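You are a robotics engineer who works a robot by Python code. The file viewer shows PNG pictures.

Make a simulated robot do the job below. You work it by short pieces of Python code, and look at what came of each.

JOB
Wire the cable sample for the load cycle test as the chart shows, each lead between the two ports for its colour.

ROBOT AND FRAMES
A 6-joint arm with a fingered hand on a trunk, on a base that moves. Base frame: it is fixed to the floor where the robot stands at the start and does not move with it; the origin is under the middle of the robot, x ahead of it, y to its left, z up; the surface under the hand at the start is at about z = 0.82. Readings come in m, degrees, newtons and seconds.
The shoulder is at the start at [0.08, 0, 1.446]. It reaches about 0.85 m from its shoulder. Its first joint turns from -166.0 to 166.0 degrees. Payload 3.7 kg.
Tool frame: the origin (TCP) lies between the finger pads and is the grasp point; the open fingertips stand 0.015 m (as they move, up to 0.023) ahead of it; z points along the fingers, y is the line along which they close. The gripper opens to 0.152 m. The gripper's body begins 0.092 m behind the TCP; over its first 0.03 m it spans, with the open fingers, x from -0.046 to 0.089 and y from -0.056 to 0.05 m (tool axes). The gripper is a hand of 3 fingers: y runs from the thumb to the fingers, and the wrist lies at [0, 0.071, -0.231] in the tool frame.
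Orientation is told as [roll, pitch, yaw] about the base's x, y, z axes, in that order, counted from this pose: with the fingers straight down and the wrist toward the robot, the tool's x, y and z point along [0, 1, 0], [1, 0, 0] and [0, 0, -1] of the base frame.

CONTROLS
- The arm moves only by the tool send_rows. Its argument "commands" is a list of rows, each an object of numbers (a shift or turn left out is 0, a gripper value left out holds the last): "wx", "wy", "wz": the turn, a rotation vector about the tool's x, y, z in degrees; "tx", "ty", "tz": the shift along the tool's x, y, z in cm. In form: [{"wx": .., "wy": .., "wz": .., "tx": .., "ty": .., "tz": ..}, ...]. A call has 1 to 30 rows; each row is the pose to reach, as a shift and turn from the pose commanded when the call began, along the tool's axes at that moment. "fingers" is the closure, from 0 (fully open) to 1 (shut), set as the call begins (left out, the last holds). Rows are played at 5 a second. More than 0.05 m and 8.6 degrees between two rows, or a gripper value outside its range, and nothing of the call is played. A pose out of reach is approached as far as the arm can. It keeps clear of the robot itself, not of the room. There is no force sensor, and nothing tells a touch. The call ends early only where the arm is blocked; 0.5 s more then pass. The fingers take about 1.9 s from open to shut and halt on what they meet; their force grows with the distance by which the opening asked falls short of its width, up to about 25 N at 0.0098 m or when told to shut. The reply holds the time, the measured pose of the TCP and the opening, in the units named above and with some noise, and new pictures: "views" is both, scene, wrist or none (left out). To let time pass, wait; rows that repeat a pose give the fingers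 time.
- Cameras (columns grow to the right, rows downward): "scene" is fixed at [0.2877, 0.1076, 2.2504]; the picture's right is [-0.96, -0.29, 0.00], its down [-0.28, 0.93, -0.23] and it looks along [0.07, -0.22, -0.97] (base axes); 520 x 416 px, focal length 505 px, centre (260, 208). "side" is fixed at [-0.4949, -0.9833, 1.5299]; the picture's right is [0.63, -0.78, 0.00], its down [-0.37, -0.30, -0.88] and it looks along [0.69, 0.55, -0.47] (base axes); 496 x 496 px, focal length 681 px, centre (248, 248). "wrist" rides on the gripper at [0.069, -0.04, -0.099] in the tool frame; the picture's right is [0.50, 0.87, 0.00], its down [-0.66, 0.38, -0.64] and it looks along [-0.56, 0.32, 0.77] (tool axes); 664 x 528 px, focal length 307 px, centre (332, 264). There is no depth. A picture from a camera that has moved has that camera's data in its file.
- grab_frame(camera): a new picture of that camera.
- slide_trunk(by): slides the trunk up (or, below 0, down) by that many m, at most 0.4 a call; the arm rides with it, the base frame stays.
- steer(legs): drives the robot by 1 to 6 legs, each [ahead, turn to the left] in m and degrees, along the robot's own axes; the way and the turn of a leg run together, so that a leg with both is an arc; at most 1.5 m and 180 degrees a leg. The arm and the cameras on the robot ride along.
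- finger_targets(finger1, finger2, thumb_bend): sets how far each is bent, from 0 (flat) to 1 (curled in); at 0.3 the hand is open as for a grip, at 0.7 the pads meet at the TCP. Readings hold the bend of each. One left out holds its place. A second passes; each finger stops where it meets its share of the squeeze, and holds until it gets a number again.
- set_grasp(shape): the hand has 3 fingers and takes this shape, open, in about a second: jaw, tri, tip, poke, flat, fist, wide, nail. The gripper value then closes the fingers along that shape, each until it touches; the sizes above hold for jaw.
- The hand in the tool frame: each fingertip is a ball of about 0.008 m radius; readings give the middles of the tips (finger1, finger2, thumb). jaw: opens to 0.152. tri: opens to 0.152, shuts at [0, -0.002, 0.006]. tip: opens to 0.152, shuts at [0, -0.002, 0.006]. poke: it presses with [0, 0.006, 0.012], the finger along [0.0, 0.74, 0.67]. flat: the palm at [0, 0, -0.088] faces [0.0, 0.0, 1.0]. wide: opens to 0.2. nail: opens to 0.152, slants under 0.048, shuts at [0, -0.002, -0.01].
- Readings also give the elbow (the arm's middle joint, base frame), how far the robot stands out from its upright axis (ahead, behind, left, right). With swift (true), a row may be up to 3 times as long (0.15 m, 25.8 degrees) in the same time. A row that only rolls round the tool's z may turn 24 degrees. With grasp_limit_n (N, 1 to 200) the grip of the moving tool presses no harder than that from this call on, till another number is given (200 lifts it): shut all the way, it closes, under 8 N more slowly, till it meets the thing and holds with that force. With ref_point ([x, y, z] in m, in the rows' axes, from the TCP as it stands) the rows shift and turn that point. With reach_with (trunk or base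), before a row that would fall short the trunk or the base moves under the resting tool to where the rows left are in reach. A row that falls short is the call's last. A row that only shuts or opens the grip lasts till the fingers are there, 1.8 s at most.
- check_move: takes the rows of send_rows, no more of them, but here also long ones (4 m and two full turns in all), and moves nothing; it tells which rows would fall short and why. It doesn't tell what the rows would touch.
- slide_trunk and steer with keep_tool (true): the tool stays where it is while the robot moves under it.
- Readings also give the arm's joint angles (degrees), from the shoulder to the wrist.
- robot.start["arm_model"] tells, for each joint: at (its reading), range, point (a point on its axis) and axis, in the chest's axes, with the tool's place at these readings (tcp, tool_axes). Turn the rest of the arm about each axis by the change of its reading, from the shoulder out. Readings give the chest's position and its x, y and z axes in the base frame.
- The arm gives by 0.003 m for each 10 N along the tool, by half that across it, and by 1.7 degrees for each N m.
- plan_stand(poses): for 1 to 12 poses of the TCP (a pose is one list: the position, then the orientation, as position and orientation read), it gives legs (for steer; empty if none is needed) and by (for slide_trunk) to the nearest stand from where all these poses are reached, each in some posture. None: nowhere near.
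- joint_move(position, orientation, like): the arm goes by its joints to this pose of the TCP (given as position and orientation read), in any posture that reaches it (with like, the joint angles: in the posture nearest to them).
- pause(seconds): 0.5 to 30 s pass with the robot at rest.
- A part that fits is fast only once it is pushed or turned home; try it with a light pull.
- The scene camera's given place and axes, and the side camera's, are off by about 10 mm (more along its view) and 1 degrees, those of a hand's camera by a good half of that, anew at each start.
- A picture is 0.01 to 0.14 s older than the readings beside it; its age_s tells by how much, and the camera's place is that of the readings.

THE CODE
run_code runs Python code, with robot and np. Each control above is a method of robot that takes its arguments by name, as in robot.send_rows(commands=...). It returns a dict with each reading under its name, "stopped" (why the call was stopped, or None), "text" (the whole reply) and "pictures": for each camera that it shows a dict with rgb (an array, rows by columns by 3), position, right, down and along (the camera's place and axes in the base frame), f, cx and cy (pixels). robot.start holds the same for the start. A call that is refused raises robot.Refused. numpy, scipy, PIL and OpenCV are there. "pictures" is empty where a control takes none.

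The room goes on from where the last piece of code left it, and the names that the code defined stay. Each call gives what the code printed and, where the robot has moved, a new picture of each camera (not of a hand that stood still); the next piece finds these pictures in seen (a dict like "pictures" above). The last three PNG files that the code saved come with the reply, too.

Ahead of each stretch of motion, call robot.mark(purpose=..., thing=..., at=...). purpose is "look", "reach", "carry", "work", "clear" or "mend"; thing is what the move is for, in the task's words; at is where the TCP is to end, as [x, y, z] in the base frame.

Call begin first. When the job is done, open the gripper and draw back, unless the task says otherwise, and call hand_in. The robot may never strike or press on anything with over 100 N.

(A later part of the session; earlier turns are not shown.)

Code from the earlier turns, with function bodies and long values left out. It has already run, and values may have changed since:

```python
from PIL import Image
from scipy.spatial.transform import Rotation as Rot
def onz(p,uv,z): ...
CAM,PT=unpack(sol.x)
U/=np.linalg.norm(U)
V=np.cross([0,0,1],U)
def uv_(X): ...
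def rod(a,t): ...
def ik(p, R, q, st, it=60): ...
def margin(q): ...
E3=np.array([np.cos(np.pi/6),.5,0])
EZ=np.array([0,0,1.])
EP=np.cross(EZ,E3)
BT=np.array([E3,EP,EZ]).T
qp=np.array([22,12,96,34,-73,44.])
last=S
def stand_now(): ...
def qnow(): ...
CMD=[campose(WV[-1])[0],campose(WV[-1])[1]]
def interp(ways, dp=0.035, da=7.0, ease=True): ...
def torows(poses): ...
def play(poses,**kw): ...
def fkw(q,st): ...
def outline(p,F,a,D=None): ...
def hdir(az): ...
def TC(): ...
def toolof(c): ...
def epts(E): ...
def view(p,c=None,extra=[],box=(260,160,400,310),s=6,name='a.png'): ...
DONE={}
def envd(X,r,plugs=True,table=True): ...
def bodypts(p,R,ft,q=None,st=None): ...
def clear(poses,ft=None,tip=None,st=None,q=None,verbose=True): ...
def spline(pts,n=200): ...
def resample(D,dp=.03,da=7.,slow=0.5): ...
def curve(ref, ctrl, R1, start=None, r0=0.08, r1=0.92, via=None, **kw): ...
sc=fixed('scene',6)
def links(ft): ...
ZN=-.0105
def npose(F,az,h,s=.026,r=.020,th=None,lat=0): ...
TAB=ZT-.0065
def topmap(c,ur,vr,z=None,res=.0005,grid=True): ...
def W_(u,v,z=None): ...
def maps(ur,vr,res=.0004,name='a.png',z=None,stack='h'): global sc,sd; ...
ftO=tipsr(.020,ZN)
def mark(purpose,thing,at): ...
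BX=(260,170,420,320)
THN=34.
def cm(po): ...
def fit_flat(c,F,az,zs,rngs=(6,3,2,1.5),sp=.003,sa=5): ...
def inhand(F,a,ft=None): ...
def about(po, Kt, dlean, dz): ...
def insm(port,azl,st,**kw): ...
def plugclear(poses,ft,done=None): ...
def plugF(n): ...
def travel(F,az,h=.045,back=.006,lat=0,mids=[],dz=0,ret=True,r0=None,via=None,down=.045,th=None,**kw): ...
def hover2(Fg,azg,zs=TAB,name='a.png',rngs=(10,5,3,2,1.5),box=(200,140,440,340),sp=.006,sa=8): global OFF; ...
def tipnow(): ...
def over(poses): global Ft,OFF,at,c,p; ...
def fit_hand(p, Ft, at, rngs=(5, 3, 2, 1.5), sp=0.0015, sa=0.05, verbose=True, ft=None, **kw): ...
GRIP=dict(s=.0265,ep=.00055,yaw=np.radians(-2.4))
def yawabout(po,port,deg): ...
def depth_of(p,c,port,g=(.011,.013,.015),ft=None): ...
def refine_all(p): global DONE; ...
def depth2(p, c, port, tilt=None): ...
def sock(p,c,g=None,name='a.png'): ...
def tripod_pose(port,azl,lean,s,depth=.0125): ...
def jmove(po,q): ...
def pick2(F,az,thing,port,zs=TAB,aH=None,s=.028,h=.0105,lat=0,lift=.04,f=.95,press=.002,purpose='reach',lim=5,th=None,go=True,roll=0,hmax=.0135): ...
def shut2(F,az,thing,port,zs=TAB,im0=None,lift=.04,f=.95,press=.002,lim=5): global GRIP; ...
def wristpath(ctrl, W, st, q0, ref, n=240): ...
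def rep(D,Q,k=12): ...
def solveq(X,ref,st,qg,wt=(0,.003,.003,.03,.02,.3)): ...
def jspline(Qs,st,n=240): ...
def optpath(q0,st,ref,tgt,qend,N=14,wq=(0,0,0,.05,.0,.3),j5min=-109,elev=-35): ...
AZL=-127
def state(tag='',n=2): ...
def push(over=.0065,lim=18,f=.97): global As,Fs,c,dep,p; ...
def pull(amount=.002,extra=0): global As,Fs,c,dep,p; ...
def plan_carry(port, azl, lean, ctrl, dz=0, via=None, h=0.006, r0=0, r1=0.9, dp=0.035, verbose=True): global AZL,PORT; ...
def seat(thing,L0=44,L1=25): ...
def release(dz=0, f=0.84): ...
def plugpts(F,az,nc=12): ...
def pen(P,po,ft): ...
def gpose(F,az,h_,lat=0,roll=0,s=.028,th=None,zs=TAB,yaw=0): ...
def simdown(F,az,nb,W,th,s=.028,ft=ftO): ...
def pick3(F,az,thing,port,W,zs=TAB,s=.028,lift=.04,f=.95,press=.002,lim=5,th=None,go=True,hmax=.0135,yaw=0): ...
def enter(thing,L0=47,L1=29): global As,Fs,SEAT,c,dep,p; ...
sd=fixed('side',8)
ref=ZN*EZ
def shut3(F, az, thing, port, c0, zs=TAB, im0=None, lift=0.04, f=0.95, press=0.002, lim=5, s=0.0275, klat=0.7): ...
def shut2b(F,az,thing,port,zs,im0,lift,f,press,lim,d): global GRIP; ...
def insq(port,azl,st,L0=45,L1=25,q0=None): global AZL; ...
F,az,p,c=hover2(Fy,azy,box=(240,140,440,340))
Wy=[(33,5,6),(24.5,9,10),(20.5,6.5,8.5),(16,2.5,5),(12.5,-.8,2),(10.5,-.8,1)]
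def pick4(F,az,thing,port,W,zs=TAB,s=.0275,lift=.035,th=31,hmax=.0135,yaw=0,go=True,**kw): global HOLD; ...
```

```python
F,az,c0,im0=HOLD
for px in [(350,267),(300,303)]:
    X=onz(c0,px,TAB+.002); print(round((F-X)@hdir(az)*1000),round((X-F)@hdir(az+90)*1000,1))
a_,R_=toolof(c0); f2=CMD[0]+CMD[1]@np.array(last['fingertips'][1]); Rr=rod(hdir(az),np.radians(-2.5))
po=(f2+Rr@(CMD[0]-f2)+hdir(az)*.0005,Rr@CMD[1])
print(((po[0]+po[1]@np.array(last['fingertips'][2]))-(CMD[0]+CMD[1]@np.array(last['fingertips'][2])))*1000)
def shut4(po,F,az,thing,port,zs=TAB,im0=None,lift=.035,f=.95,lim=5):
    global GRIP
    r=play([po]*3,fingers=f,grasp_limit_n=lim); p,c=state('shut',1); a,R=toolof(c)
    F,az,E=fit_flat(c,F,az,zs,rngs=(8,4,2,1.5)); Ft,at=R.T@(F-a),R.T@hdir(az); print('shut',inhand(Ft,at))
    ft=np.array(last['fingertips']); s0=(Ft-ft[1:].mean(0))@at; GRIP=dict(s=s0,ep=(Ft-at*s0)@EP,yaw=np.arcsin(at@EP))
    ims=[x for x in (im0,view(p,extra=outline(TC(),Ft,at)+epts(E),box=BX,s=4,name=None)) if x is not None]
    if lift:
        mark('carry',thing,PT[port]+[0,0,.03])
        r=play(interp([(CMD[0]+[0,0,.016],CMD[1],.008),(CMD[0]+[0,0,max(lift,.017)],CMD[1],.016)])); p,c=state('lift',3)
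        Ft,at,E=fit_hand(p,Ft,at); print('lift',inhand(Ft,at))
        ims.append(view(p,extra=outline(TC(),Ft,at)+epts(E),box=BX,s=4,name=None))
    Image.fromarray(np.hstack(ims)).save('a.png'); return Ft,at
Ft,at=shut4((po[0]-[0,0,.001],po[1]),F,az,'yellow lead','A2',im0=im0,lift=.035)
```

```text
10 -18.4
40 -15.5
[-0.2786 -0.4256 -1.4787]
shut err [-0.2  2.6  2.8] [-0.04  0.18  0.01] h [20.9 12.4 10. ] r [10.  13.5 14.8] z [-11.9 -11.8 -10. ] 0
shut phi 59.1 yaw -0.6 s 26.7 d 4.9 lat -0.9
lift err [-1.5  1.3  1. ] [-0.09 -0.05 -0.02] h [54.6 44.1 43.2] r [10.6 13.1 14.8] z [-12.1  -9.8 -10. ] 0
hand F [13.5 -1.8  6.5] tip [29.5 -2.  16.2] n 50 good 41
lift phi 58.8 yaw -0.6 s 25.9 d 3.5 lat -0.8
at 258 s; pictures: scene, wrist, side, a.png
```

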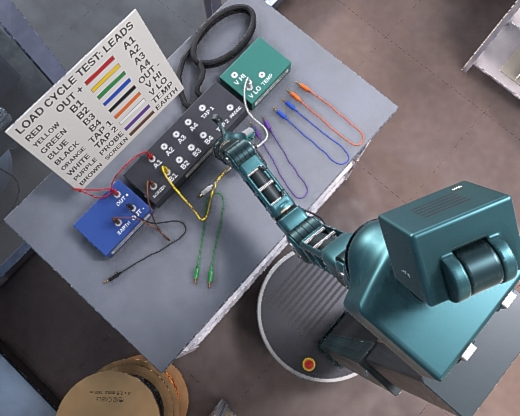

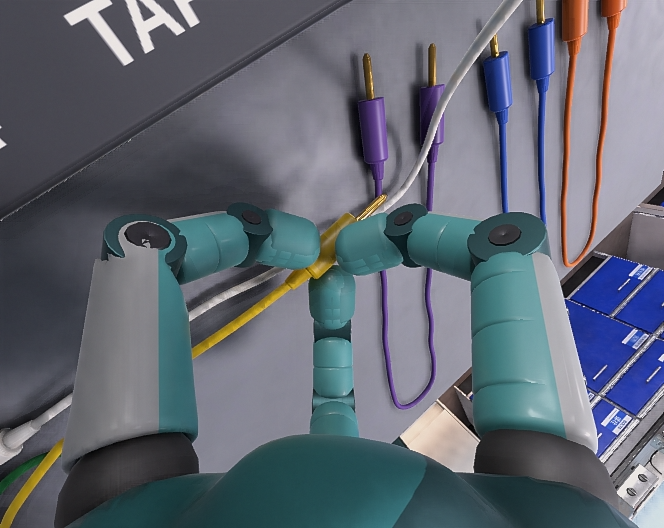

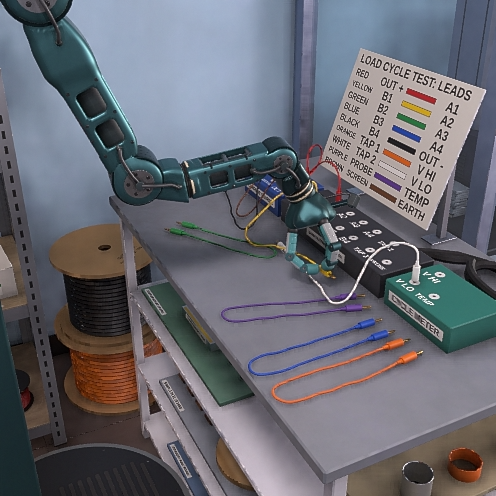

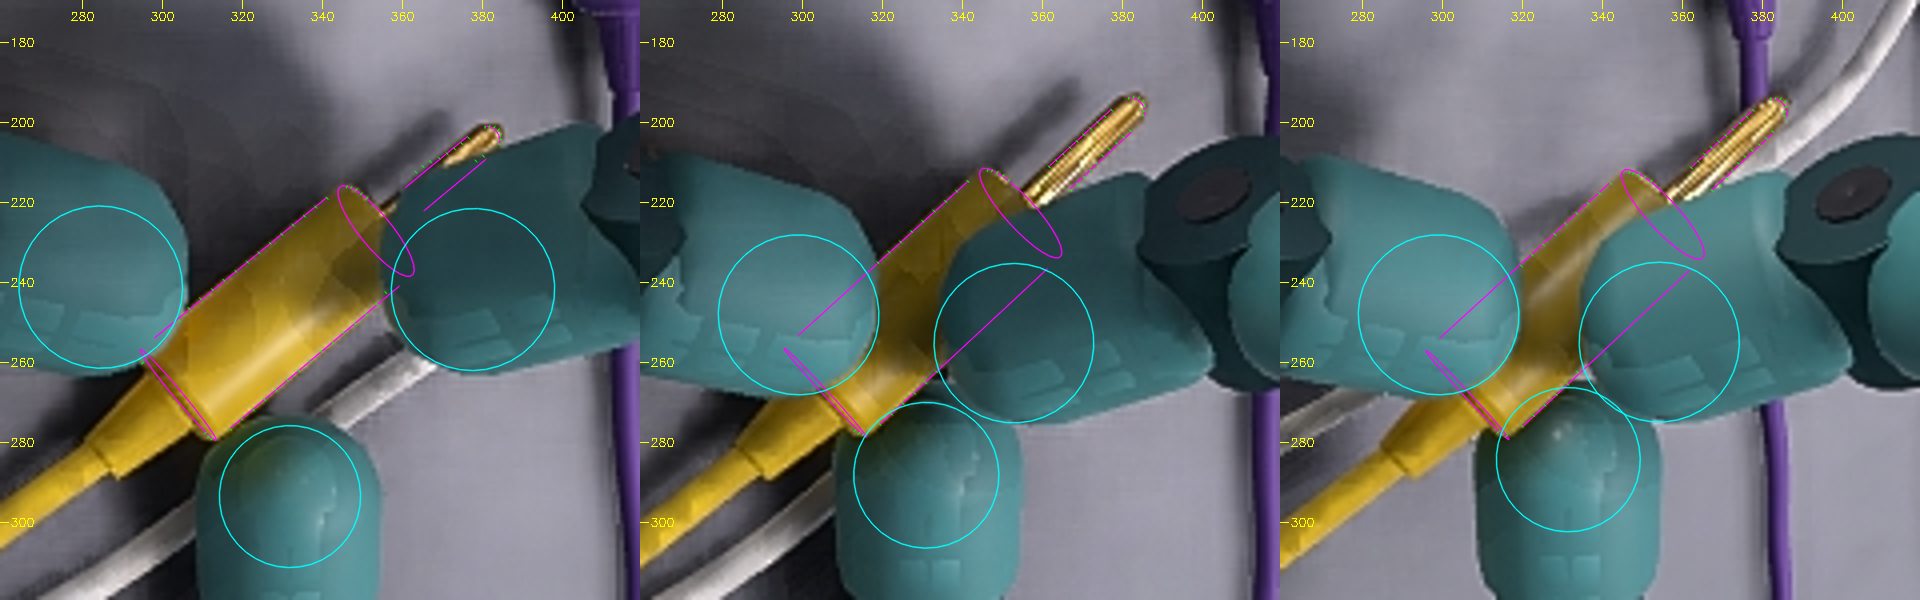

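```python
st0=stand_now(); ft=np.array(last['fingertips'])
for z in (1.35,1.37,1.394):
    for a in (-130,-135,-140): 
        o=insq('A2',a,st0[:3]+(z,),L0=44); print(z,a,o[:,6].max().round(1),o[:,7].min().round(0),o[:,2].min().round(0),o[:,5].max().round(0))
Fw1=W_(.024,-.105)
def pickm2(F,az,st,th=31):
    best=(-99,None)
    for q0 in [qp,np.array([0,30,80,-10,-85,110.]),np.array([0,30,80,10,-85,-60.]),np.array([0,30,80,0,-95,-140.]),np.array([10,20,60,30,-100,-60.])]:
        q=np.array(q0,float); m=99
        for h in (.045,.009):
            q,e=ik(*npose(F,az,h,th=th),q,st); m=min(m,margin(q)) if e<1e-4 else -99
        if m>best[0]: best=(m,q)
    return best
for z in (1.39,1.43,1.475):
    for azw in (30,45,58,70):
        m,q=pickm2(Fw1,azw,st0[:3]+(z,)); print(z,azw,round(m),None if q is None else q.round(0))
```

```text
1.35 -130 0.0 21.0 23.0 147.0
1.35 -135 0.0 17.0 39.0 155.0
1.35 -140 0.0 9.0 48.0 163.0
1.37 -130 10.8 -13.0 -11.0 114.0
1.37 -135 0.0 21.0 27.0 151.0
1.37 -140 0.0 12.0 40.0 160.0
1.394 -130 19.8 22.0 24.0 131.0
1.394 -135 12.2 13.0 15.0 143.0
1.394 -140 0.0 18.0 25.0 154.0
1.39 30 -4 [  10.   28.   56.   22. -111.  -11.]
1.39 45 -4 [   9.   36.   40.   14. -108.  -27.]
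1.39 58 -99 None
1.39 70 -99 None
1.43 30 5 [ 10.  32.  39.  21. -99. -15.]
1.43 45 -99 None
1.43 58 -99 None
1.43 70 -99 None
1.475 30 -99 None
1.475 45 -99 None
1.475 58 -99 None
1.475 70 -99 None
at 258 s; pictures: none, as the robot has not moved
```

```python
OFF=np.array([-.0003,.001,.0018])
t0=tipnow(); print(uv_(t0),t0[2])
poses,o,b=plan_carry('A2',-141,44,[W_(.235,-.10,.878),W_(.18,-.05,.90),W_(.11,.015,.902),W_(.058,.054,.895)],r0=.03,r1=.9)
print(o[[0,len(o)//2,-1]].round(0))
```

```text
[ 0.2493 -0.1057] 0.859110356714199
rows 12 ik err 0.0 margin 22.7 at 7 maxdq 13.3 | [('tip', 'box', 2, 11), ('f1', 'box', 15, 11), ('f3', 'box', 16, 0), ('f2', 'plug A1', 22, 11), ('f2', 'plug B1', 34, 11), ('f3', 'plug A1', 36, 11), ('f2', 'box', 38, 4)]
rows 5 ik err 0.0 margin 8.3 at 4 maxdq 42.7 | [('f1', 'box', 9, 1), ('f2', 'plug A1', 19, 1), ('f2', 'box', 20, 3), ('f3', 'box', 21, 3), ('f2', 'plug B1', 27, 3), ('f3', 'plug A1', 34, 1), ('f3', 'chart', 36, 3)]
plugs (21, 'f2', 'A1', 11) (20, 'f2', 'A1', 1)
[[ 10.  16.  84.   3. -67. 127.   0.  45.]
 [ 14.  31.  70.  35. -60. 149.   0.  23.]
 [ 13.  41.  32.  79. -38. 128.   0.  30.]]
at 258 s; pictures: none, as the robot has not moved
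```

```python
mark('carry','yellow lead',poses[-1][0]); over(poses)
```

```text
over err [-0.6  1.9  2. ] [-0.19  0.11 -0.14] h [ 96.  105.6 106.2] r [10.3 13.1 14.8] z [-12.7  -9.8 -10. ] 6
hand F [13.2 -3.   6.7] tip [29.2 -4.  16.4] n 50 good 48
tip-hole mm [ 1.1 -0.6  6.3] axis [-0.171 -0.199 -0.965] [('SCREEN', 51), ('B1', 46), ('B3', 60), ('A1', 24), ('A2', 58), ('A3', 60)] [0.1 0.1 0.1]
phi 58.8 yaw -3.1 s 25.9 d 3.8 lat -0.8
at 261 s; pictures: scene, wrist, side, a.png
```

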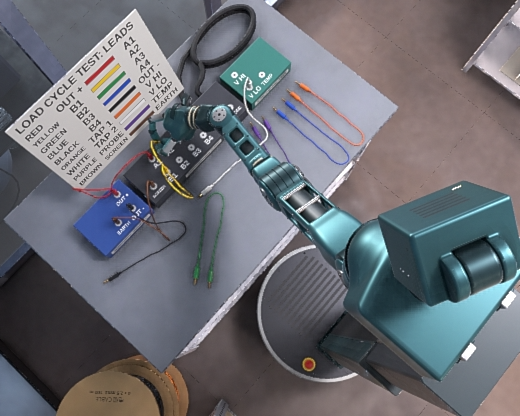

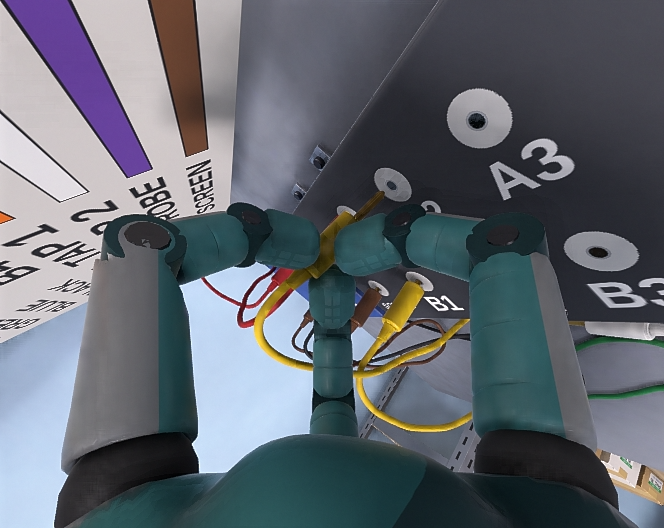

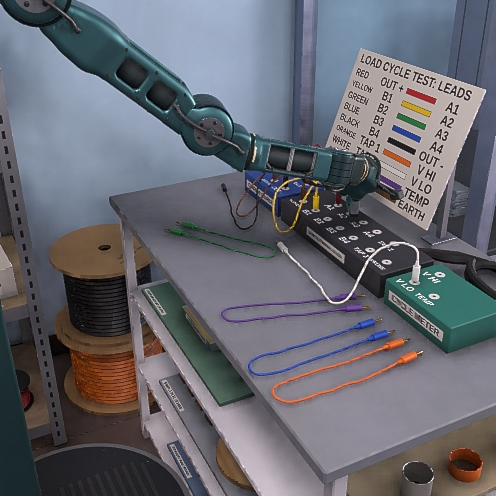

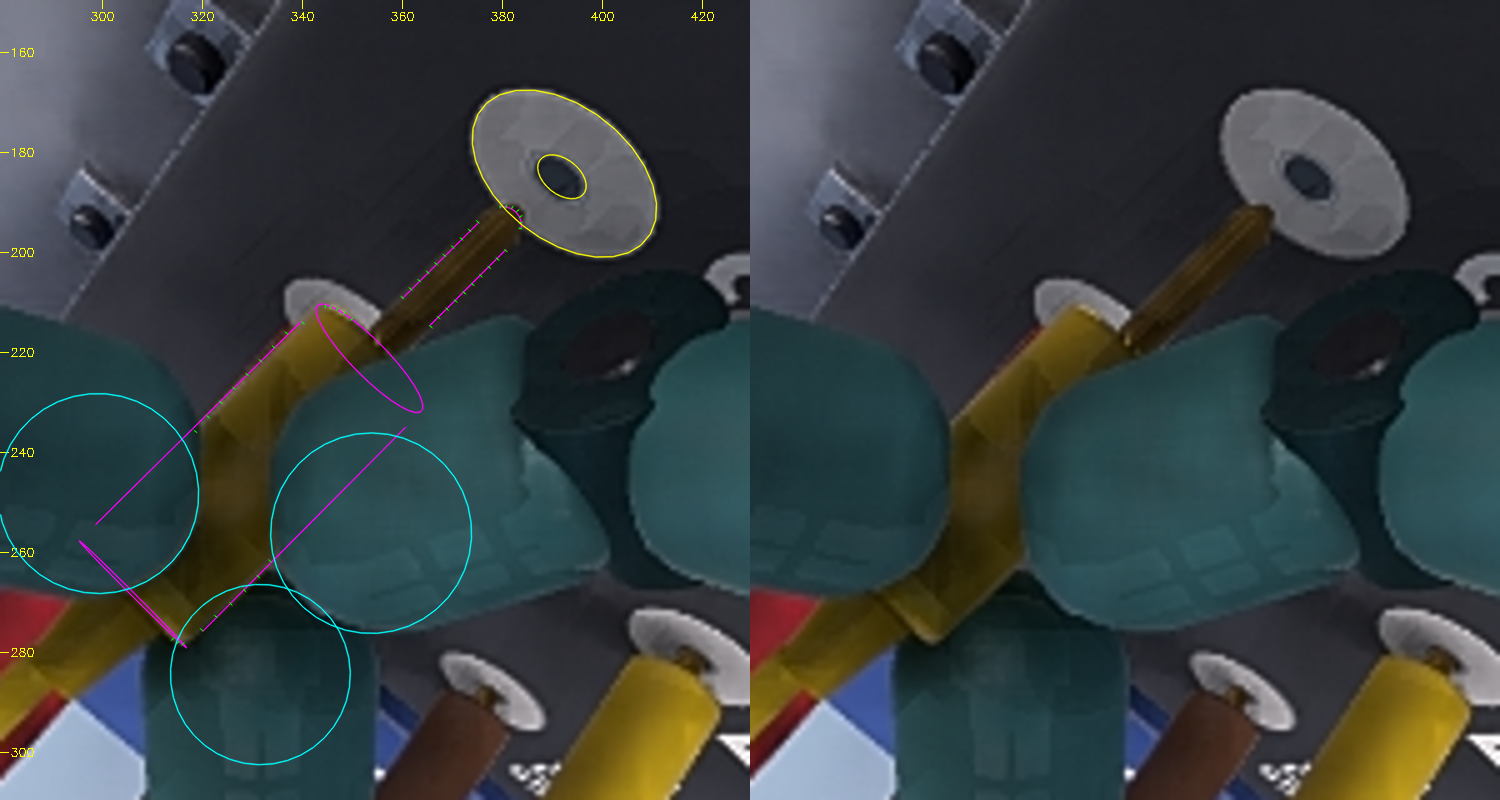

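```python
ok=seat('yellow lead',L0=44,L1=25); print(ok)
```

```text
rows 9 ik err 0.0 margin 5.2 at 7 maxdq 10.8 | [('f1', 'box', 9, 3), ('f2', 'plug A1', 19, 1), ('f3', 'box', 21, 8), ('f2', 'box', 21, 8), ('f2', 'plug B1', 28, 8), ('f3', 'plug A1', 35, 1), ('f3', 'chart', 36, 8)]
(19, 'f2', 'A1', 1)
in err [0.6 0.9 3.1] [ 0.02 -0.38 -0.19] h [89.5 97.2 95.8] r [11.3 14.5 14.8] z [-11.2 -10.7 -10. ] 9
DEPTH 5.3 front,rear [(5.1, 10), (6.2, 5)] | phi 25.4 yaw -1.6 s 27.4 d 3.2 lat -0.5
push err [1.4 0.6 9.5] [ 0.03 -0.76 -0.2 ] h [88.1 87.2 86.1] r [ 3.4 13.9 14.6] z [-16.4  -9.9  -9.3] 9
lag [ 2.  -1.3  7.6]
DEPTH 14.0 front,rear [(13.9, 10), (14.6, 5)] | phi 27.6 yaw -0.0 s 26.1 d 3.3 lat -0.4
pull err [-0.7  1.4  0.7] [ 0.04 -0.08 -0.11] h [86.7 87.  85.9] r [ 4.9 14.  14.2] z [-14.1  -8.3  -8.2] 10
lag [-0.1 -0.5 -1.3]
DEPTH 14.0 front,rear [(13.9, 10), (14.3, 6)] | phi 27.8 yaw -0.4 s 26.0 d 3.9 lat -0.5
True
at 265 s; pictures: scene, wrist, side, a.png
```

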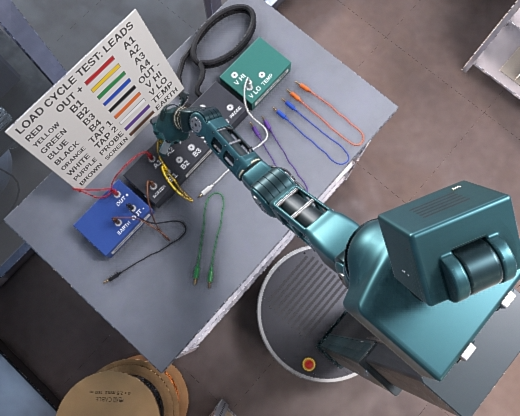

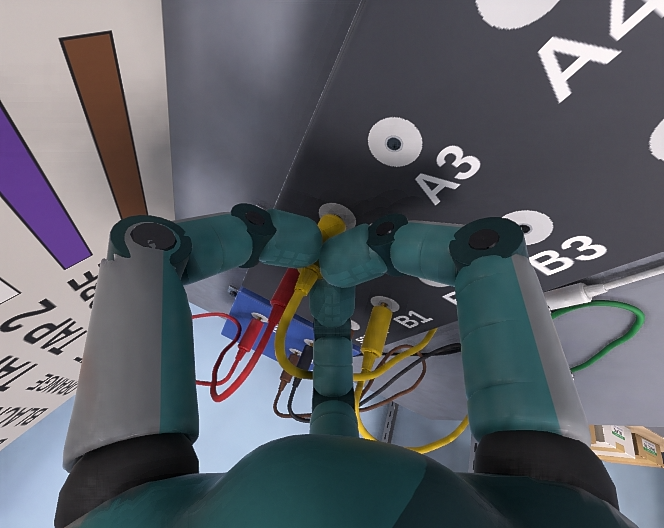

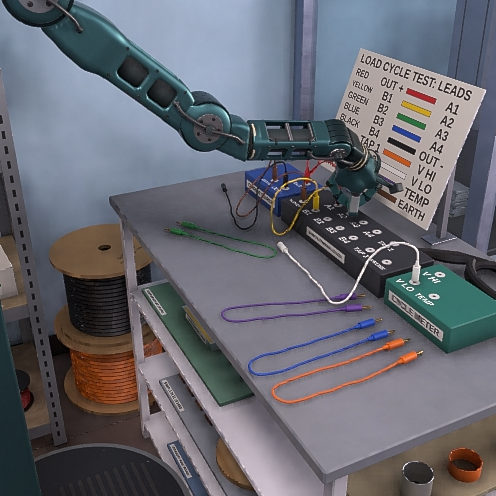

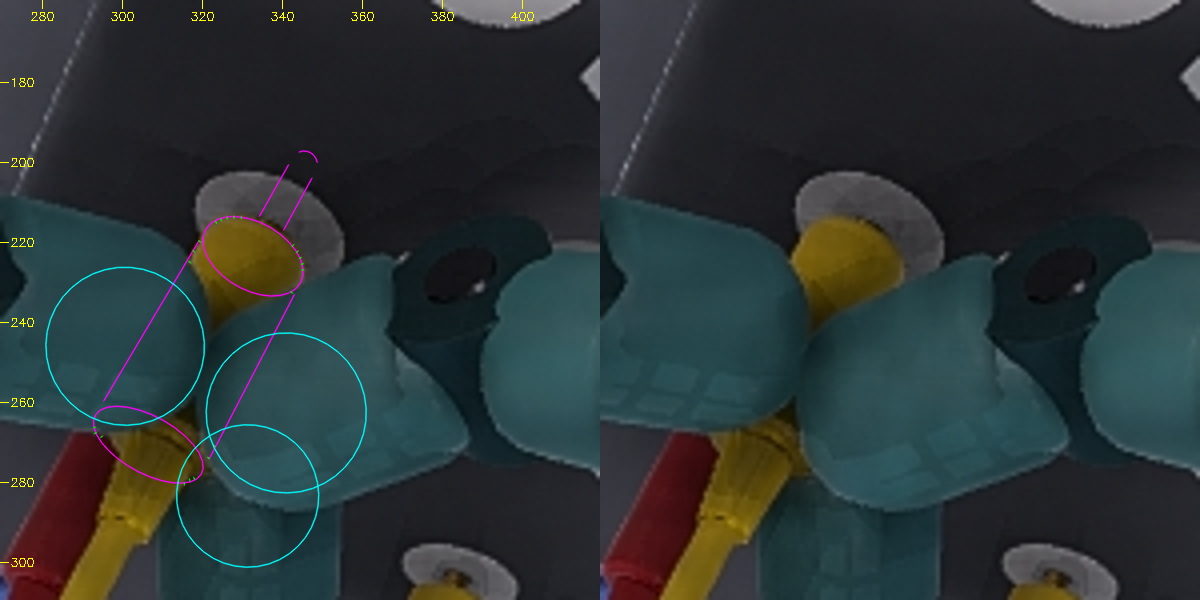

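```python
DONE['A2']='yellow'
maps((-.20,.32),(-.30,.02),res=.0004,stack='v')
```

```text
at 265 s; pictures: a.png
```

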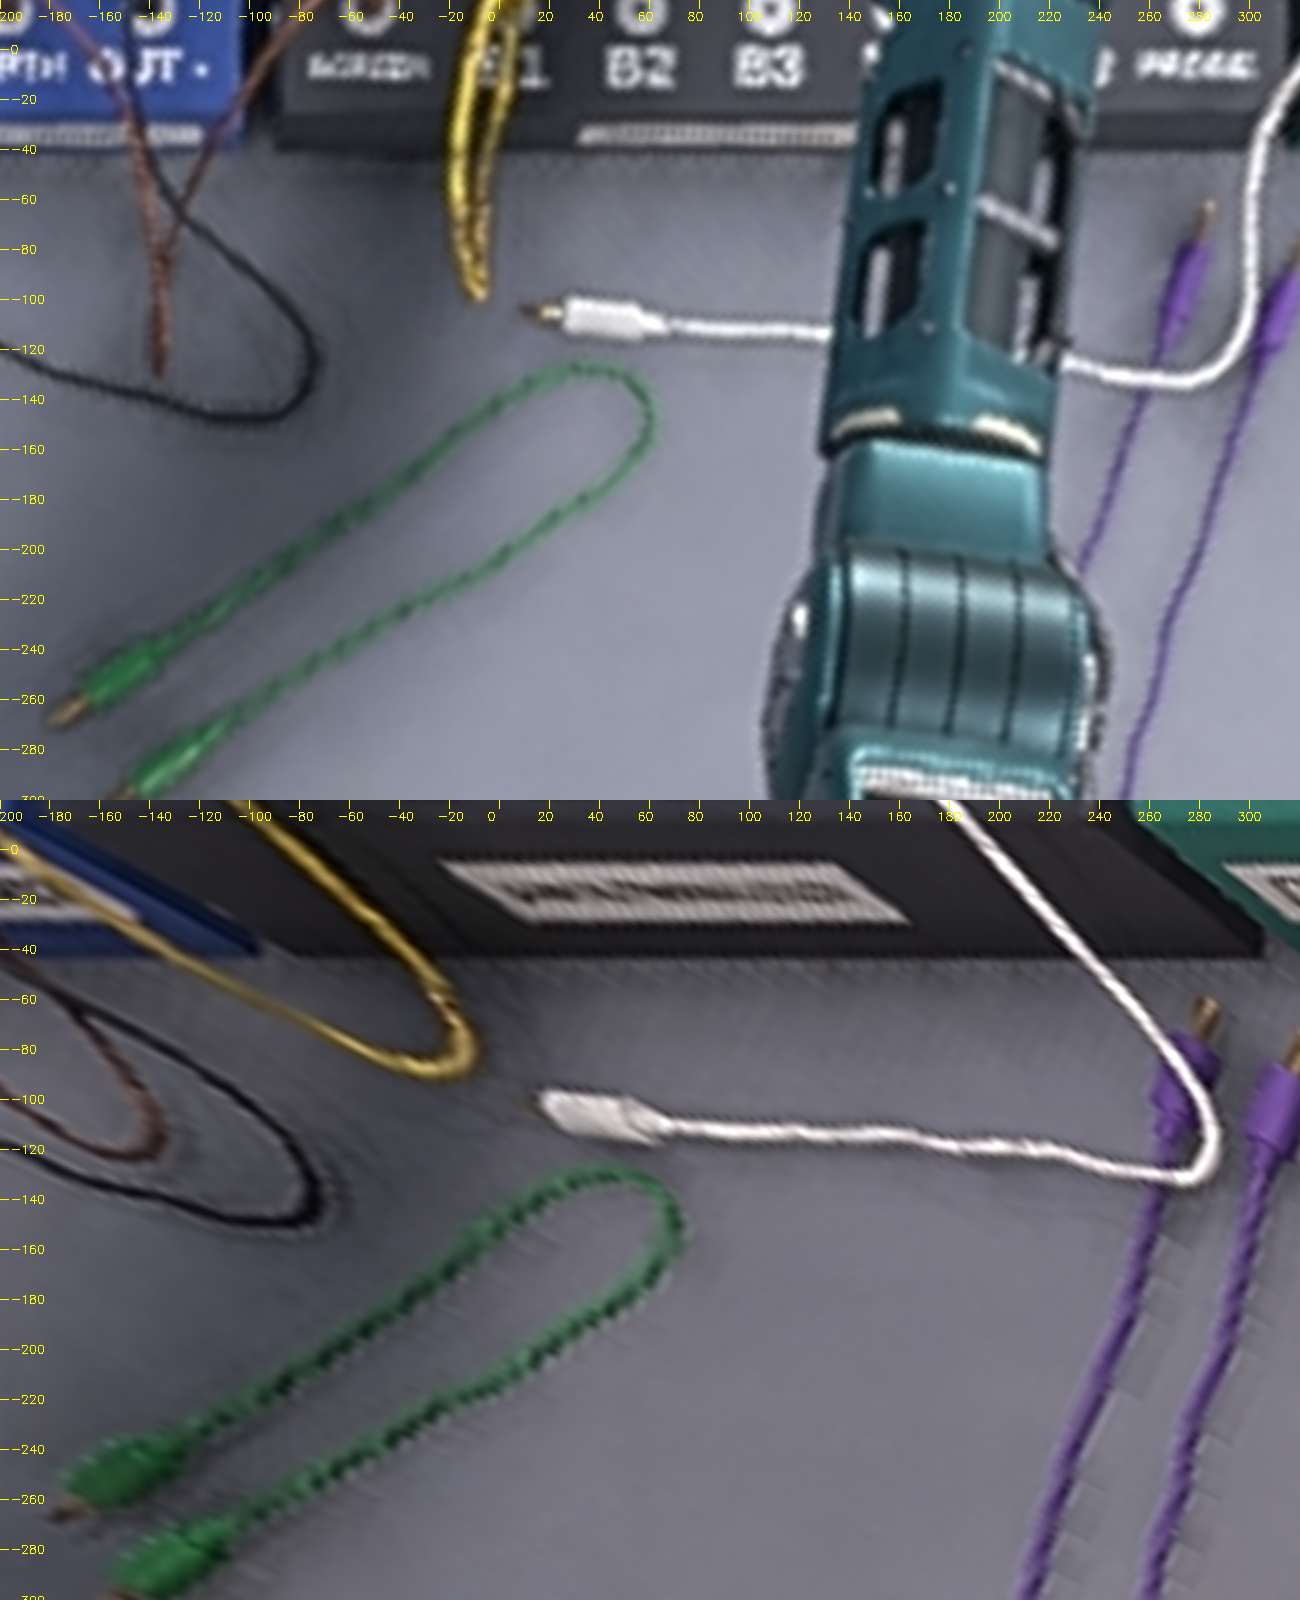

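```python
st0=stand_now()
def pickq(F,az,st,th=31,q0=None,hs=(.009,.045)):
    q=np.array([10,25,60,20,-100,-10.-(az-30)*1.1]) if q0 is None else q0; m=99
    for h in hs:
        q,e=ik(*npose(F,az,h,th=th),q,st); m=min(m,margin(q),q[2]-15) if e<1e-4 else -99
    return m,q
for (u,v) in [(.027,-.106),(.045,-.09),(.05,-.12),(.06,-.14),(.07,-.17),(.08,-.2)]:
    row=[]
    for azw in (10,20,30,40,50,61):
        best=max((pickq(W_(u,v),azw,st0[:3]+(z,))[0],z) for z in (1.39,1.41,1.43,1.45,1.475)); row.append((azw,int(best[0]),best[1]))
    print(u,v,row)
print(E3,EP,BT,ZN,THN)
```

```text
0.027 -0.106 [(10, 19, 1.475), (20, 10, 1.45), (30, 6, 1.45), (40, 0, 1.41), (50, -2, 1.39), (61, -99, 1.475)]
0.045 -0.09 [(10, 14, 1.45), (20, 8, 1.45), (30, 2, 1.41), (40, -1, 1.39), (50, -99, 1.475), (61, -99, 1.475)]
0.05 -0.12 [(10, 16, 1.475), (20, 13, 1.475), (30, 7, 1.45), (40, 3, 1.43), (50, 0, 1.41), (61, -2, 1.39)]
0.06 -0.14 [(10, 13, 1.475), (20, 11, 1.475), (30, 9, 1.475), (40, 5, 1.45), (50, 1, 1.43), (61, -1, 1.41)]
0.07 -0.17 [(10, 10, 1.475), (20, 7, 1.475), (30, 6, 1.475), (40, 7, 1.475), (50, 1, 1.45), (61, -1, 1.43)]
0.08 -0.2 [(10, 7, 1.475), (20, 4, 1.475), (30, 3, 1.475), (40, 2, 1.475), (50, 4, 1.475), (61, 0, 1.45)]
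[0.866 0.5   0.   ] [-0.5    0.866  0.   ] [[ 0.866 -0.5    0.   ]
 [ 0.5    0.866  0.   ]
 [ 0.     0.     1.   ]] -0.0105 34.0
at 265 s; pictures: none, as the robot has not moved
```

```python
Fw1=W_(.027,-.106); res_=[]
for yaw in (0,-6,-12):
  for roll in (-5,0,5):
    for th in (28,31,34):
        best=(-99,)
        for z in np.arange(1.33,1.43,.01):
            q,e=ik(*gpose(Fw1,61,.009,0,roll,th=th,yaw=yaw),np.array([8,35,45,10,-108,-35.]),st0[:3]+(z,))
            if e<1e-4 and q[2]>14: best=max(best,(round(q[4]+115,1),round(z,2),round(q[2])))
        print(yaw,roll,th,best)
```

```text
0 -5 28 (np.float64(20.5), np.float64(1.41), 21)
0 -5 31 (np.float64(16.0), np.float64(1.4), 28)
0 -5 34 (np.float64(19.7), np.float64(1.4), 21)
0 0 28 (np.float64(14.5), np.float64(1.38), 18)
0 0 31 (np.float64(9.0), np.float64(1.37), 26)
0 0 34 (np.float64(12.8), np.float64(1.37), 19)
0 5 28 (np.float64(2.4), np.float64(1.34), 24)
0 5 31 (np.float64(5.6), np.float64(1.34), 18)
0 5 34 (np.float64(0.8), np.float64(1.33), 25)
-6 -5 28 (np.float64(23.4), np.float64(1.42), 19)
-6 -5 31 (np.float64(17.6), np.float64(1.41), 28)
-6 -5 34 (np.float64(20.2), np.float64(1.41), 23)
-6 0 28 (np.float64(16.1), np.float64(1.39), 18)
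-6 0 31 (np.float64(9.9), np.float64(1.38), 28)
-6 0 34 (np.float64(12.1), np.float64(1.38), 24)
-6 5 28 (np.float64(3.2), np.float64(1.35), 25)
-6 5 31 (np.float64(4.7), np.float64(1.35), 23)
-6 5 34 (np.float64(7.6), np.float64(1.35), 18)
-12 -5 28 (np.float64(18.2), np.float64(1.42), 30)
-12 -5 31 (np.float64(19.4), np.float64(1.42), 28)
-12 -5 34 (np.float64(21.2), np.float64(1.42), 26)
-12 0 28 (np.float64(17.5), np.float64(1.4), 18)
-12 0 31 (np.float64(11.1), np.float64(1.39), 29)
-12 0 34 (np.float64(12.5), np.float64(1.39), 27)
-12 5 28 (np.float64(4.0), np.float64(1.36), 27)
-12 5 31 (np.float64(4.8), np.float64(1.36), 27)
-12 5 34 (np.float64(5.9), np.float64(1.36), 25)
at 265 s; pictures: none, as the robot has not moved
```

```python
Fw1=W_(.0275,-.106); azw=61; st0=stand_now(); dzt=-.018; st1=st0[:3]+(st0[3]+dzt,)
OFFk=OFF.copy(); 
def gp(F,az,w,th=31,yaw=0,s=.0275): # w = (h, lat, roll, back) in mm and degrees
    return gpose(F-hdir(az)*(w[3]/1000 if len(w)>3 else 0),az,w[0]/1000,w[1]/1000,w[2],s=s,th=th,yaw=yaw)
Ww=[(45,3,-6,22),(30,2,-4,24),(17,1,-2,24),(12.5,.5,-1,20),(11,0,-1,10),(10.5,0,-1,0)]
P_=[gp(Fw1,azw,w,yaw=-3) for w in Ww]
o,b=clear(P_,ft=ftO,st=st1,q=np.array([8,35,45,10,-108,-35.])); print(o.round(0))
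for po in P_: print(min((round(envd(X,r_)['box']*1000,1),nm) for nm,X,r_ in bodypts(po[0],po[1],ftO)),end=' ')
for z in (1.33,1.35,1.376):
    print(z,[int(insm('TAP2',a,st0[:3]+(z,),L0=44,L1=25)) for a in range(-135,-165,-5)])
```

```text
rows 6 ik err 0.0 margin -5.1 at 0 maxdq 10.9 | [('f3', 'table', -2, 5), ('f2', 'table', 0, 5), ('f2', 'box', 12, 5), ('f1', 'table', 16, 5), ('palm', 'box', 45, 5), ('f1', 'box', 57, 5), ('palm', 'table', 57, 5)]
[[  11.   33.   59.    6. -120.  -41.    0.   -5.]
 [  11.   36.   50.    6. -116.  -42.    0.   -1.]
 [  11.   40.   39.    6. -111.  -42.    0.    4.]
 [  11.   42.   33.    6. -108.  -42.    0.    7.]
 [   9.   42.   32.    6. -108.  -41.    0.    7.]
 [   8.   42.   32.    7. -108.  -40.    0.    7.]]
(np.float64(22.3), 'f2') (np.float64(17.0), 'f2') (np.float64(15.2), 'f2') (np.float64(14.0), 'f2') (np.float64(12.7), 'f2') (np.float64(11.8), 'f2') 1.33 [21, 15, 10, 4, -1, -4]
1.35 [19, 18, 12, 6, 0, -2]
1.376 [-99, 19, 16, 9, 3, -3]
at 265 s; pictures: none, as the robot has not moved
```

```python
Ww=[(42,3,-7,18),(28,2,-5,22),(17,1,-3.5,22),(12.8,.5,-2.5,18),(11.3,0,-2.5,9),(10.8,0,-2.5,0)]
for yaw in (-3,-5):
  for dzt in (0,-.006):
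    P_=[gp(Fw1,azw,w,yaw=yaw) for w in Ww]; P_=[cm(x) for x in P_]
    o,b=clear(P_,ft=ftO,st=st0[:3]+(st0[3]+dzt,),q=np.array([8,35,45,10,-108,-35.]),verbose=False); print(yaw,dzt,o[:,2].round(0),o[:,4].round(0),o[:,6].max().round(1))
    print([min(round(envd(X,r_)['box']*1000) for nm,X,r_ in bodypts(po[0],po[1],ftO)) for po in P_])
print(st0,qnow())
```

```text
-3 0 [54. 43. 32. 22. 20. 21.] [-114. -110. -104.  -99.  -98.  -98.] 0.0
[20, 16, 14, 13, 12, 11]
-3 -0.006 [55. 46. 36. 28. 27. 28.] [-116. -111. -107. -103. -102. -102.] 0.0
[20, 16, 14, 13, 12, 11]
-5 0 [55. 45. 34. 26. 25. 26.] [-114. -110. -105. -101. -100. -100.] 0.0
[21, 18, 16, 15, 13, 13]
-5 -0.006 [56. 47. 38. 31. 30. 31.] [-116. -112. -107. -104. -104. -104.] 0.0
[21, 18, 16, 15, 13, 13]
(0.0618, -0.0156, -24.0, 1.3936) [  8.5  40.6  42.7  35.  -37.  164. ]
at 265 s; pictures: none, as the robot has not moved
```

```python
def rollvia(R0,R1,sign,n=5):
    # orientations between R0 and R1 that go round the tool's z in the given sense
    z0,z1=R0@EZ,R1@EZ; ax=np.cross(z0,z1); an=np.arctan2(np.linalg.norm(ax),z0@z1); ax/=np.linalg.norm(ax)
    M=(rod(ax,an)@R0).T@R1; ps=np.arctan2(M[1,0],M[0,0])
    if ps*sign<0: ps+=sign*2*np.pi
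    print('roll',round(np.degrees(ps)),'swing',round(np.degrees(an)))
    return [rod(ax,an*t)@R0@rod(EZ,ps*t) for t in np.linspace(0,1,n+2)[1:-1]]
g=cm(gp(Fw1,azw,(40,3,-8,12),yaw=-5)); t1=g[0]+g[1]@ref
start=(CMD[0]+hdir(AZL)*.002+[0,0,.003],CMD[1]); t0=start[0]+start[1]@ref; print(uv_(t0),t0[2],uv_(t1),t1[2])
via=rollvia(start[1],g[1],-1)
ctrl=[t0+[0,0,.02]+hdir(AZL)*.006,W_(.095,.025,.952),W_(.105,-.05,.95),W_(.085,-.10,.91),t1]
poses=curve(ref,ctrl,g[1],start=start,r0=.14,r1=.93,via=via,dp=.04,da=8.2)
o,b=clear(poses,ft=ftO); print(plugclear(poses,ftO)); print(o[::3].round(0))
```

```text
[0.0611 0.0557] 0.9081749237894777 [ 0.0592 -0.1102] 0.863432914173593
roll -205 swing 7
rows 28 ik err 3.6 margin -7.9 at 22 maxdq 23.3 | [('f2', 'plug A2', 12, 0), ('f3', 'plug A2', 12, 0), ('f2', 'box', 21, 27), ('f3', 'table', 21, 27), ('f1', 'plug A2', 25, 0), ('f1', 'box', 26, 0), ('f2', 'table', 30, 27)]
(9, 'f2', 'A2', 0)
[[   9.   38.   52.   31.  -43.  168.    0.    4.]
 [  14.   38.   53.   53.  -54.  134.    0.   38.]
 [  18.   41.   46.   65.  -69.  106.    0.   44.]
 [  20.   47.   35.   68.  -85.   81.    0.   30.]
 [  21.   55.   17.   63.  -96.   54.    0.   15.]
 [  20.   63.    0.   50. -101.   25.    4.   -2.]
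 [  19.   53.   23.   40. -114.   13.    0.    1.]
 [  17.   45.   41.   27. -122.   -6.    0.   -7.]
 [  14.   37.   53.   13. -122.  -28.    0.   -7.]
 [  10.   32.   56.    7. -114.  -39.    0.    1.]]
at 265 s; pictures: none, as the robot has not moved
```

```python
def jcurve(ref,ctrl,R1,q1,start=None,st=None,q0=None,r0=.12,r1=.95,mid=None,n=200,dp=.04,da=8.2):
    # the tool point ref follows a spline; the wrist joints run evenly from q0 to q1 (over mid, if given)
    st=st or stand_now(); p0,Ra=start or CMD; q0=ik(p0,Ra,qnow() if q0 is None else q0,st)[0]
    P=spline([p0+Ra@ref]+list(ctrl),n); s=np.clip((np.linspace(0,1,len(P))-r0)/(r1-r0),0,1)
    q1,e=ik(P[-1]-R1@ref,R1,np.array(q1,float),st); assert e<1e-4
    Wk=np.array([q0[3:]]+([] if mid is None else list(mid))+[q1[3:]],float); tk=np.linspace(0,1,len(Wk))
    from scipy.interpolate import CubicSpline
    Wf=CubicSpline(tk,Wk,bc_type='natural'); x=q0[:3].copy(); D=[]; worst=0
    for X,t in zip(P,s):
        w=Wf(t)
        def f(x): p_,R_=fkw(np.r_[x,w],st); return p_+R_@ref-X
        for it in range(8):
            r_=f(x)
            if np.linalg.norm(r_)<1e-5: break
            J=np.array([(f(x+np.eye(3)[k]*.01)-r_)/.01 for k in range(3)]).T; x=x-np.clip(np.linalg.solve(J.T@J+1e-9*np.eye(3),J.T@r_),-5,5)
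        worst=max(worst,np.linalg.norm(f(x))); D.append(fkw(np.r_[x,w],st))
    D[-1]=(P[-1]-R1@ref,R1)
    if worst>1e-3: print('path off by',worst)
    return resample(D,dp=dp,da=da)
poses=jcurve(ref,ctrl,g[1],[10,32,56,7,-114,-39],start=start)
o,b=clear(poses,ft=ftO); print(plugclear(poses,ftO)); print(o[::3].round(0))
for P in poses[::3]:
    z=-P[1]@EZ; print(uv_(P[0]).round(3),P[0][2].round(3),'lean',np.degrees(np.arccos(z[2])).round(),np.degrees(np.arctan2(z[1],z[0])).round())
```

```text
rows 31 ik err 0.0 margin 1.2 at 29 maxdq 12.8 | [('f2', 'plug A2', 3, 0), ('f3', 'plug A2', 8, 0), ('f1', 'box', 16, 0), ('f1', 'plug A2', 19, 0), ('f2', 'box', 21, 30), ('f3', 'table', 21, 30), ('f2', 'plug A1', 29, 0)]
(5, 'f2', 'A2', 0)
[[   9.   36.   53.   34.  -38.  165.    0.    7.]
 [   8.   30.   67.   32.  -44.  149.    0.   23.]
 [   6.   28.   74.   30.  -51.  129.    0.   43.]
 [   4.   24.   81.   27.  -59.  108.    0.   56.]
 [   3.   20.   87.   24.  -67.   87.    0.   48.]
 [   3.   16.   93.   21.  -75.   65.    0.   40.]
 [   5.   12.   97.   18.  -84.   41.    0.   31.]
 [   7.   10.   99.   15.  -93.   17.    0.   22.]
 [  10.   12.   97.   12. -102.   -8.    0.   13.]
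 [  11.   19.   84.    8. -111.  -31.    0.    4.]
 [  10.   32.   56.    7. -114.  -39.    0.    1.]]
[0.06  0.056] 0.907 lean 27.0 -150.0
[0.074 0.045] 0.925 lean 21.0 -176.0
[0.084 0.034] 0.932 lean 21.0 148.0
[0.093 0.021] 0.938 lean 30.0 128.0
[0.1   0.006] 0.941 lean 41.0 125.0
[ 0.103 -0.012] 0.942 lean 49.0 129.0
[ 0.102 -0.032] 0.938 lean 54.0 138.0
[ 0.097 -0.054] 0.928 lean 54.0 150.0
[ 0.087 -0.076] 0.91 lean 48.0 167.0
[ 0.071 -0.095] 0.885 lean 39.0 -168.0
[ 0.054 -0.108] 0.855 lean 32.0 -137.0
at 265 s; pictures: none, as the robot has not moved
```

```python
ctrl=[t0+[0,0,.022]+hdir(AZL)*.007,W_(.10,.03,.957),W_(.11,-.045,.955),W_(.088,-.098,.912),t1]
poses=jcurve(ref,ctrl,g[1],[10,32,56,7,-114,-39],start=start,mid=[(52,-62,100),(42,-93,34)],r0=.17,r1=.97,da=8.4)
o,b=clear(poses,ft=ftO); print(plugclear(poses,ftO)); print(o[::3].round(0))
for P in poses[::3]:
    z=-P[1]@EZ; print(uv_(P[0]).round(3),P[0][2].round(3),'lean',np.degrees(np.arccos(z[2])).round(),np.degrees(np.arctan2(z[1],z[0])).round())
rows=torows(poses[:30]); 
print(max(np.degrees(Rot.from_matrix(a[1].T@b[1]).magnitude()) for a,b in zip(poses[:-1],poses[1:])))
```

```text
rows 29 ik err 0.0 margin 1.2 at 27 maxdq 13.9 | [('f2', 'plug A2', 3, 0), ('f3', 'plug A2', 8, 0), ('f1', 'box', 16, 0), ('f1', 'plug A2', 19, 0), ('f2', 'box', 21, 28), ('f3', 'table', 21, 28), ('f2', 'plug A1', 29, 0)]
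(4, 'f2', 'A2', 0)
[[   9.   36.   53.   34.  -38.  165.    0.    7.]
 [  11.   28.   71.   42.  -45.  143.    0.   29.]
 [  13.   24.   78.   50.  -56.  114.    0.   58.]
 [  15.   21.   83.   53.  -66.   91.    0.   49.]
 [  16.   17.   88.   51.  -77.   68.    0.   38.]
 [  17.   15.   91.   46.  -88.   47.    0.   27.]
 [  17.   13.   93.   38.  -97.   23.    0.   18.]
 [  16.   14.   92.   27. -104.    0.    0.   11.]
 [  14.   17.   86.   16. -110.  -22.    0.    5.]
 [  10.   29.   63.    7. -114.  -39.    0.    1.]]
[0.06  0.057] 0.907 lean 27.0 -149.0
[0.084 0.038] 0.935 lean 26.0 -170.0
[0.096 0.02 ] 0.943 lean 27.0 171.0
[0.102 0.003] 0.945 lean 33.0 159.0
[ 0.104 -0.016] 0.944 lean 40.0 155.0
[ 0.103 -0.035] 0.939 lean 46.0 157.0
[ 0.098 -0.056] 0.928 lean 50.0 163.0
[ 0.089 -0.075] 0.912 lean 49.0 173.0
[ 0.075 -0.091] 0.89 lean 43.0 -172.0
[ 0.057 -0.106] 0.859 lean 33.0 -143.0
9.435677850154967
at 265 s; pictures: none, as the robot has not moved
```

```python
def plan_j(ctrl,g,q1,**kw):
    poses=jcurve(ref,ctrl,g[1],q1,n=700,**kw); mx=max(np.degrees(Rot.from_matrix(a[1].T@b[1]).magnitude()) for a,b in zip([CMD]+poses[:-1],poses)); print('rows',len(poses),'max turn',round(mx,2)); return poses
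def playall(poses,**kw):
    for i in range(0,len(poses),30): r=play(poses[i:i+30],**kw)
    return r
kwj=dict(mid=[(52,-62,100),(42,-93,34)],r0=.17,r1=.97,da=8.1)
poses=plan_j(ctrl,g,[10,32,56,7,-114,-39],start=start,**kwj)
if len(poses)<=30:
    mark('clear','yellow lead',CMD[0]+[0,0,.03]); release(0)
    poses=plan_j(ctrl,g,[10,32,56,7,-114,-39],**kwj)
    mark('reach','white lead',g[0]); r=playall(poses)
    F,az,p,c=hover2(Fw1,azw,box=(220,130,420,330)); print(qnow())
```

```text
rows 30 max turn 8.53
rows 30 max turn 8.53
hover err [-0.1 -0.   1.8] [-0.2   0.02 -0.04] h [55.  41.7 35.7] r [20.9 21.1 20.9] z [ -9.8 -10.1  -9.1] 7
plug [ 0.5616 -0.1961  0.8268] [ 0.0262 -0.1052] 59.3 n 72 good 72 moved [1.3 0.9 0. ]
[  10.3   31.6   56.6    7.2 -114.1  -38.7]
at 273 s; pictures: scene, wrist, side, a.png
```

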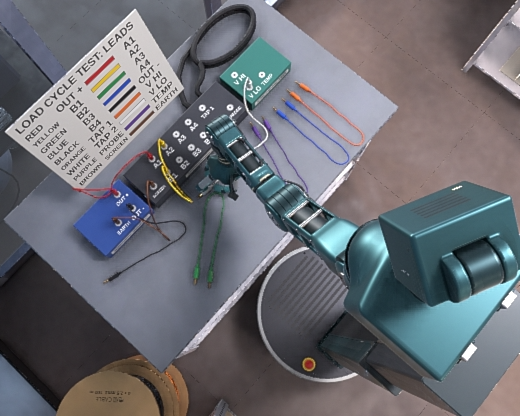

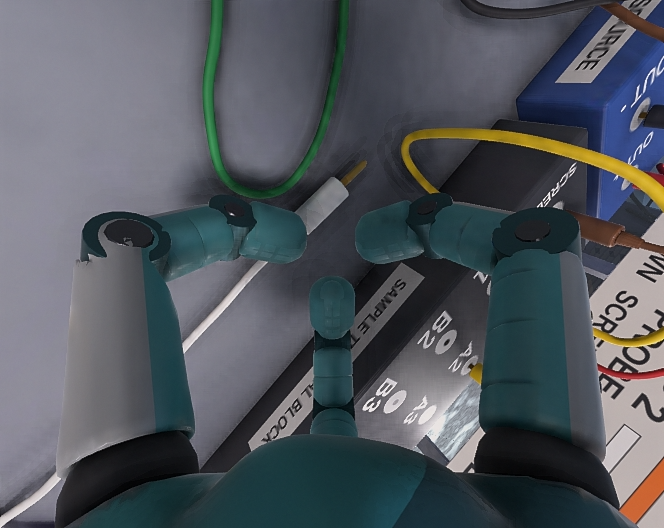

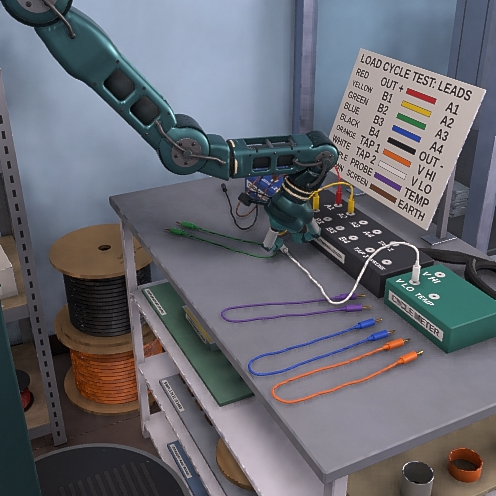

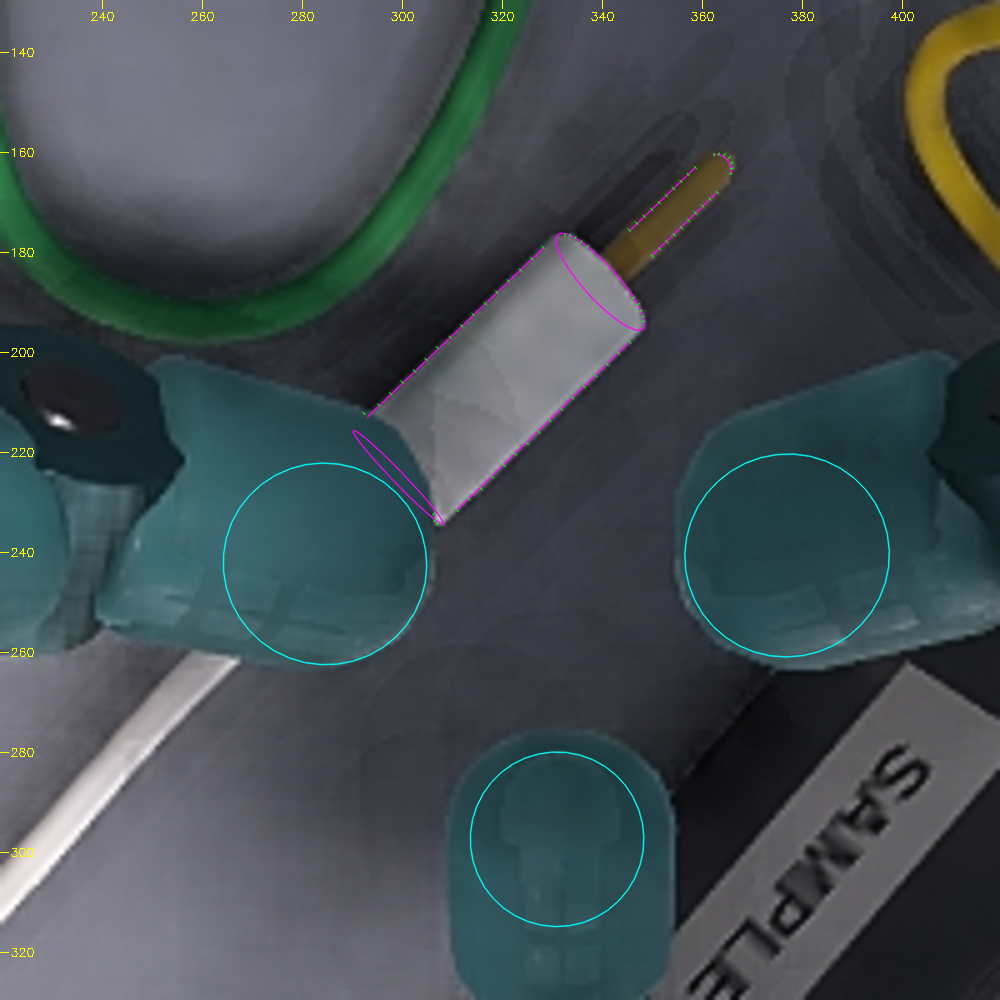

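```python
G=[onz(c,px,TAB+.002) for px in [(215,150),(225,176),(240,188),(260,193),(280,189),(300,172),(315,145)]]
print([(round((F-X)@hdir(az)*1000),round((X-F)@hdir(az+90)*1000)) for X in G])
def pick5(F,az,thing,port,W,zs=TAB,s=.0275,lift=.035,th=31,hmax=.0135,yaw=0,go=True,**kw):
    global HOLD
    poses=[cm(gp(F,az,w,th=th,yaw=yaw,s=s)) for w in W]; o,b=clear(poses)
    assert o[:,7].min()>1 and o[:,6].max()<.1
    mark('reach',thing,poses[-1][0])
    r=play(poses); p0,c0=state('down',2)
    F,az,E=fit_flat(c0,F,az,zs,rngs=(12,8,5,3,2,1.5),sp=.004); a,R=toolof(c0); print('down',inhand(R.T@(F-a),R.T@hdir(az)),len(E[0]))
    im0=view(p0,extra=outline(c0,F,hdir(az))+epts(E),box=BX,s=4,name=None)
    hh=(np.array(last['fingertips'])@R.T+a)[1:,2]-zs; yw=np.degrees(np.arcsin((R.T@hdir(az))@EP))
    HOLD=(F,az,c0,im0)
    if hh.mean()>hmax-.0005 or abs(yw)>7 or not go: Image.fromarray(im0).resize((im0.shape[1]*3//2,im0.shape[0]*3//2)).save('a.png'); print('HOLD: tips',hh,'yaw',yw); return None,None
    return shut3(F,az,thing,port,c0,zs,im0,lift,s=s+.0005,**kw)
Ww=[(27,1.5,-5,16),(17,.5,-3,17),(12.8,0,-2,15),(11.3,0,-2,7.5),(10.6,0,-2,0)]
po=gp(F,az,Ww[-1],yaw=-3.5)
for x,y,r_ in links(ftO)[8:]: print([(round((F-(po[0]+po[1]@k))@hdir(az)*1000),round((po[0]+po[1]@k-F)@hdir(az+90)*1000),round(((po[0]+po[1]@k)[2]-TAB)*1000)) for k in (x,y)])
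_=pick5(F,az,'white lead','TAP2',Ww,yaw=-3.5,go=False); print(qnow())
```

```text
[(35, 51), (39, 41), (38, 33), (33, 25), (24, 20), (12, 19), (-2, 24)]
[(38, 39, 7), (27, 19, 8)]
rows 5 ik err 0.0 margin 5.0 at 0 maxdq 11.6 | [('f3', 'table', -5, 4), ('f2', 'table', -2, 4), ('f2', 'box', 13, 4), ('f1', 'table', 15, 4), ('palm', 'box', 47, 4), ('f1', 'box', 55, 4), ('palm', 'table', 55, 4)]
down err [-0.2 -0.3  2.8] [-0.18  0.29 -0.09] h [26.8 11.5 11.4] r [20.9 21.1 20.2] z [ -9.8 -10.1 -10.5] 2
down phi 59.4 yaw -3.8 s 27.9 d 5.2 lat -0.1 63
HOLD: tips [0.0115 0.0114] yaw -3.8203509998514686
[   8.5   43.4   26.1    7.7 -101.4  -38.3]
at 274 s; pictures: scene, wrist, side, a.png
```

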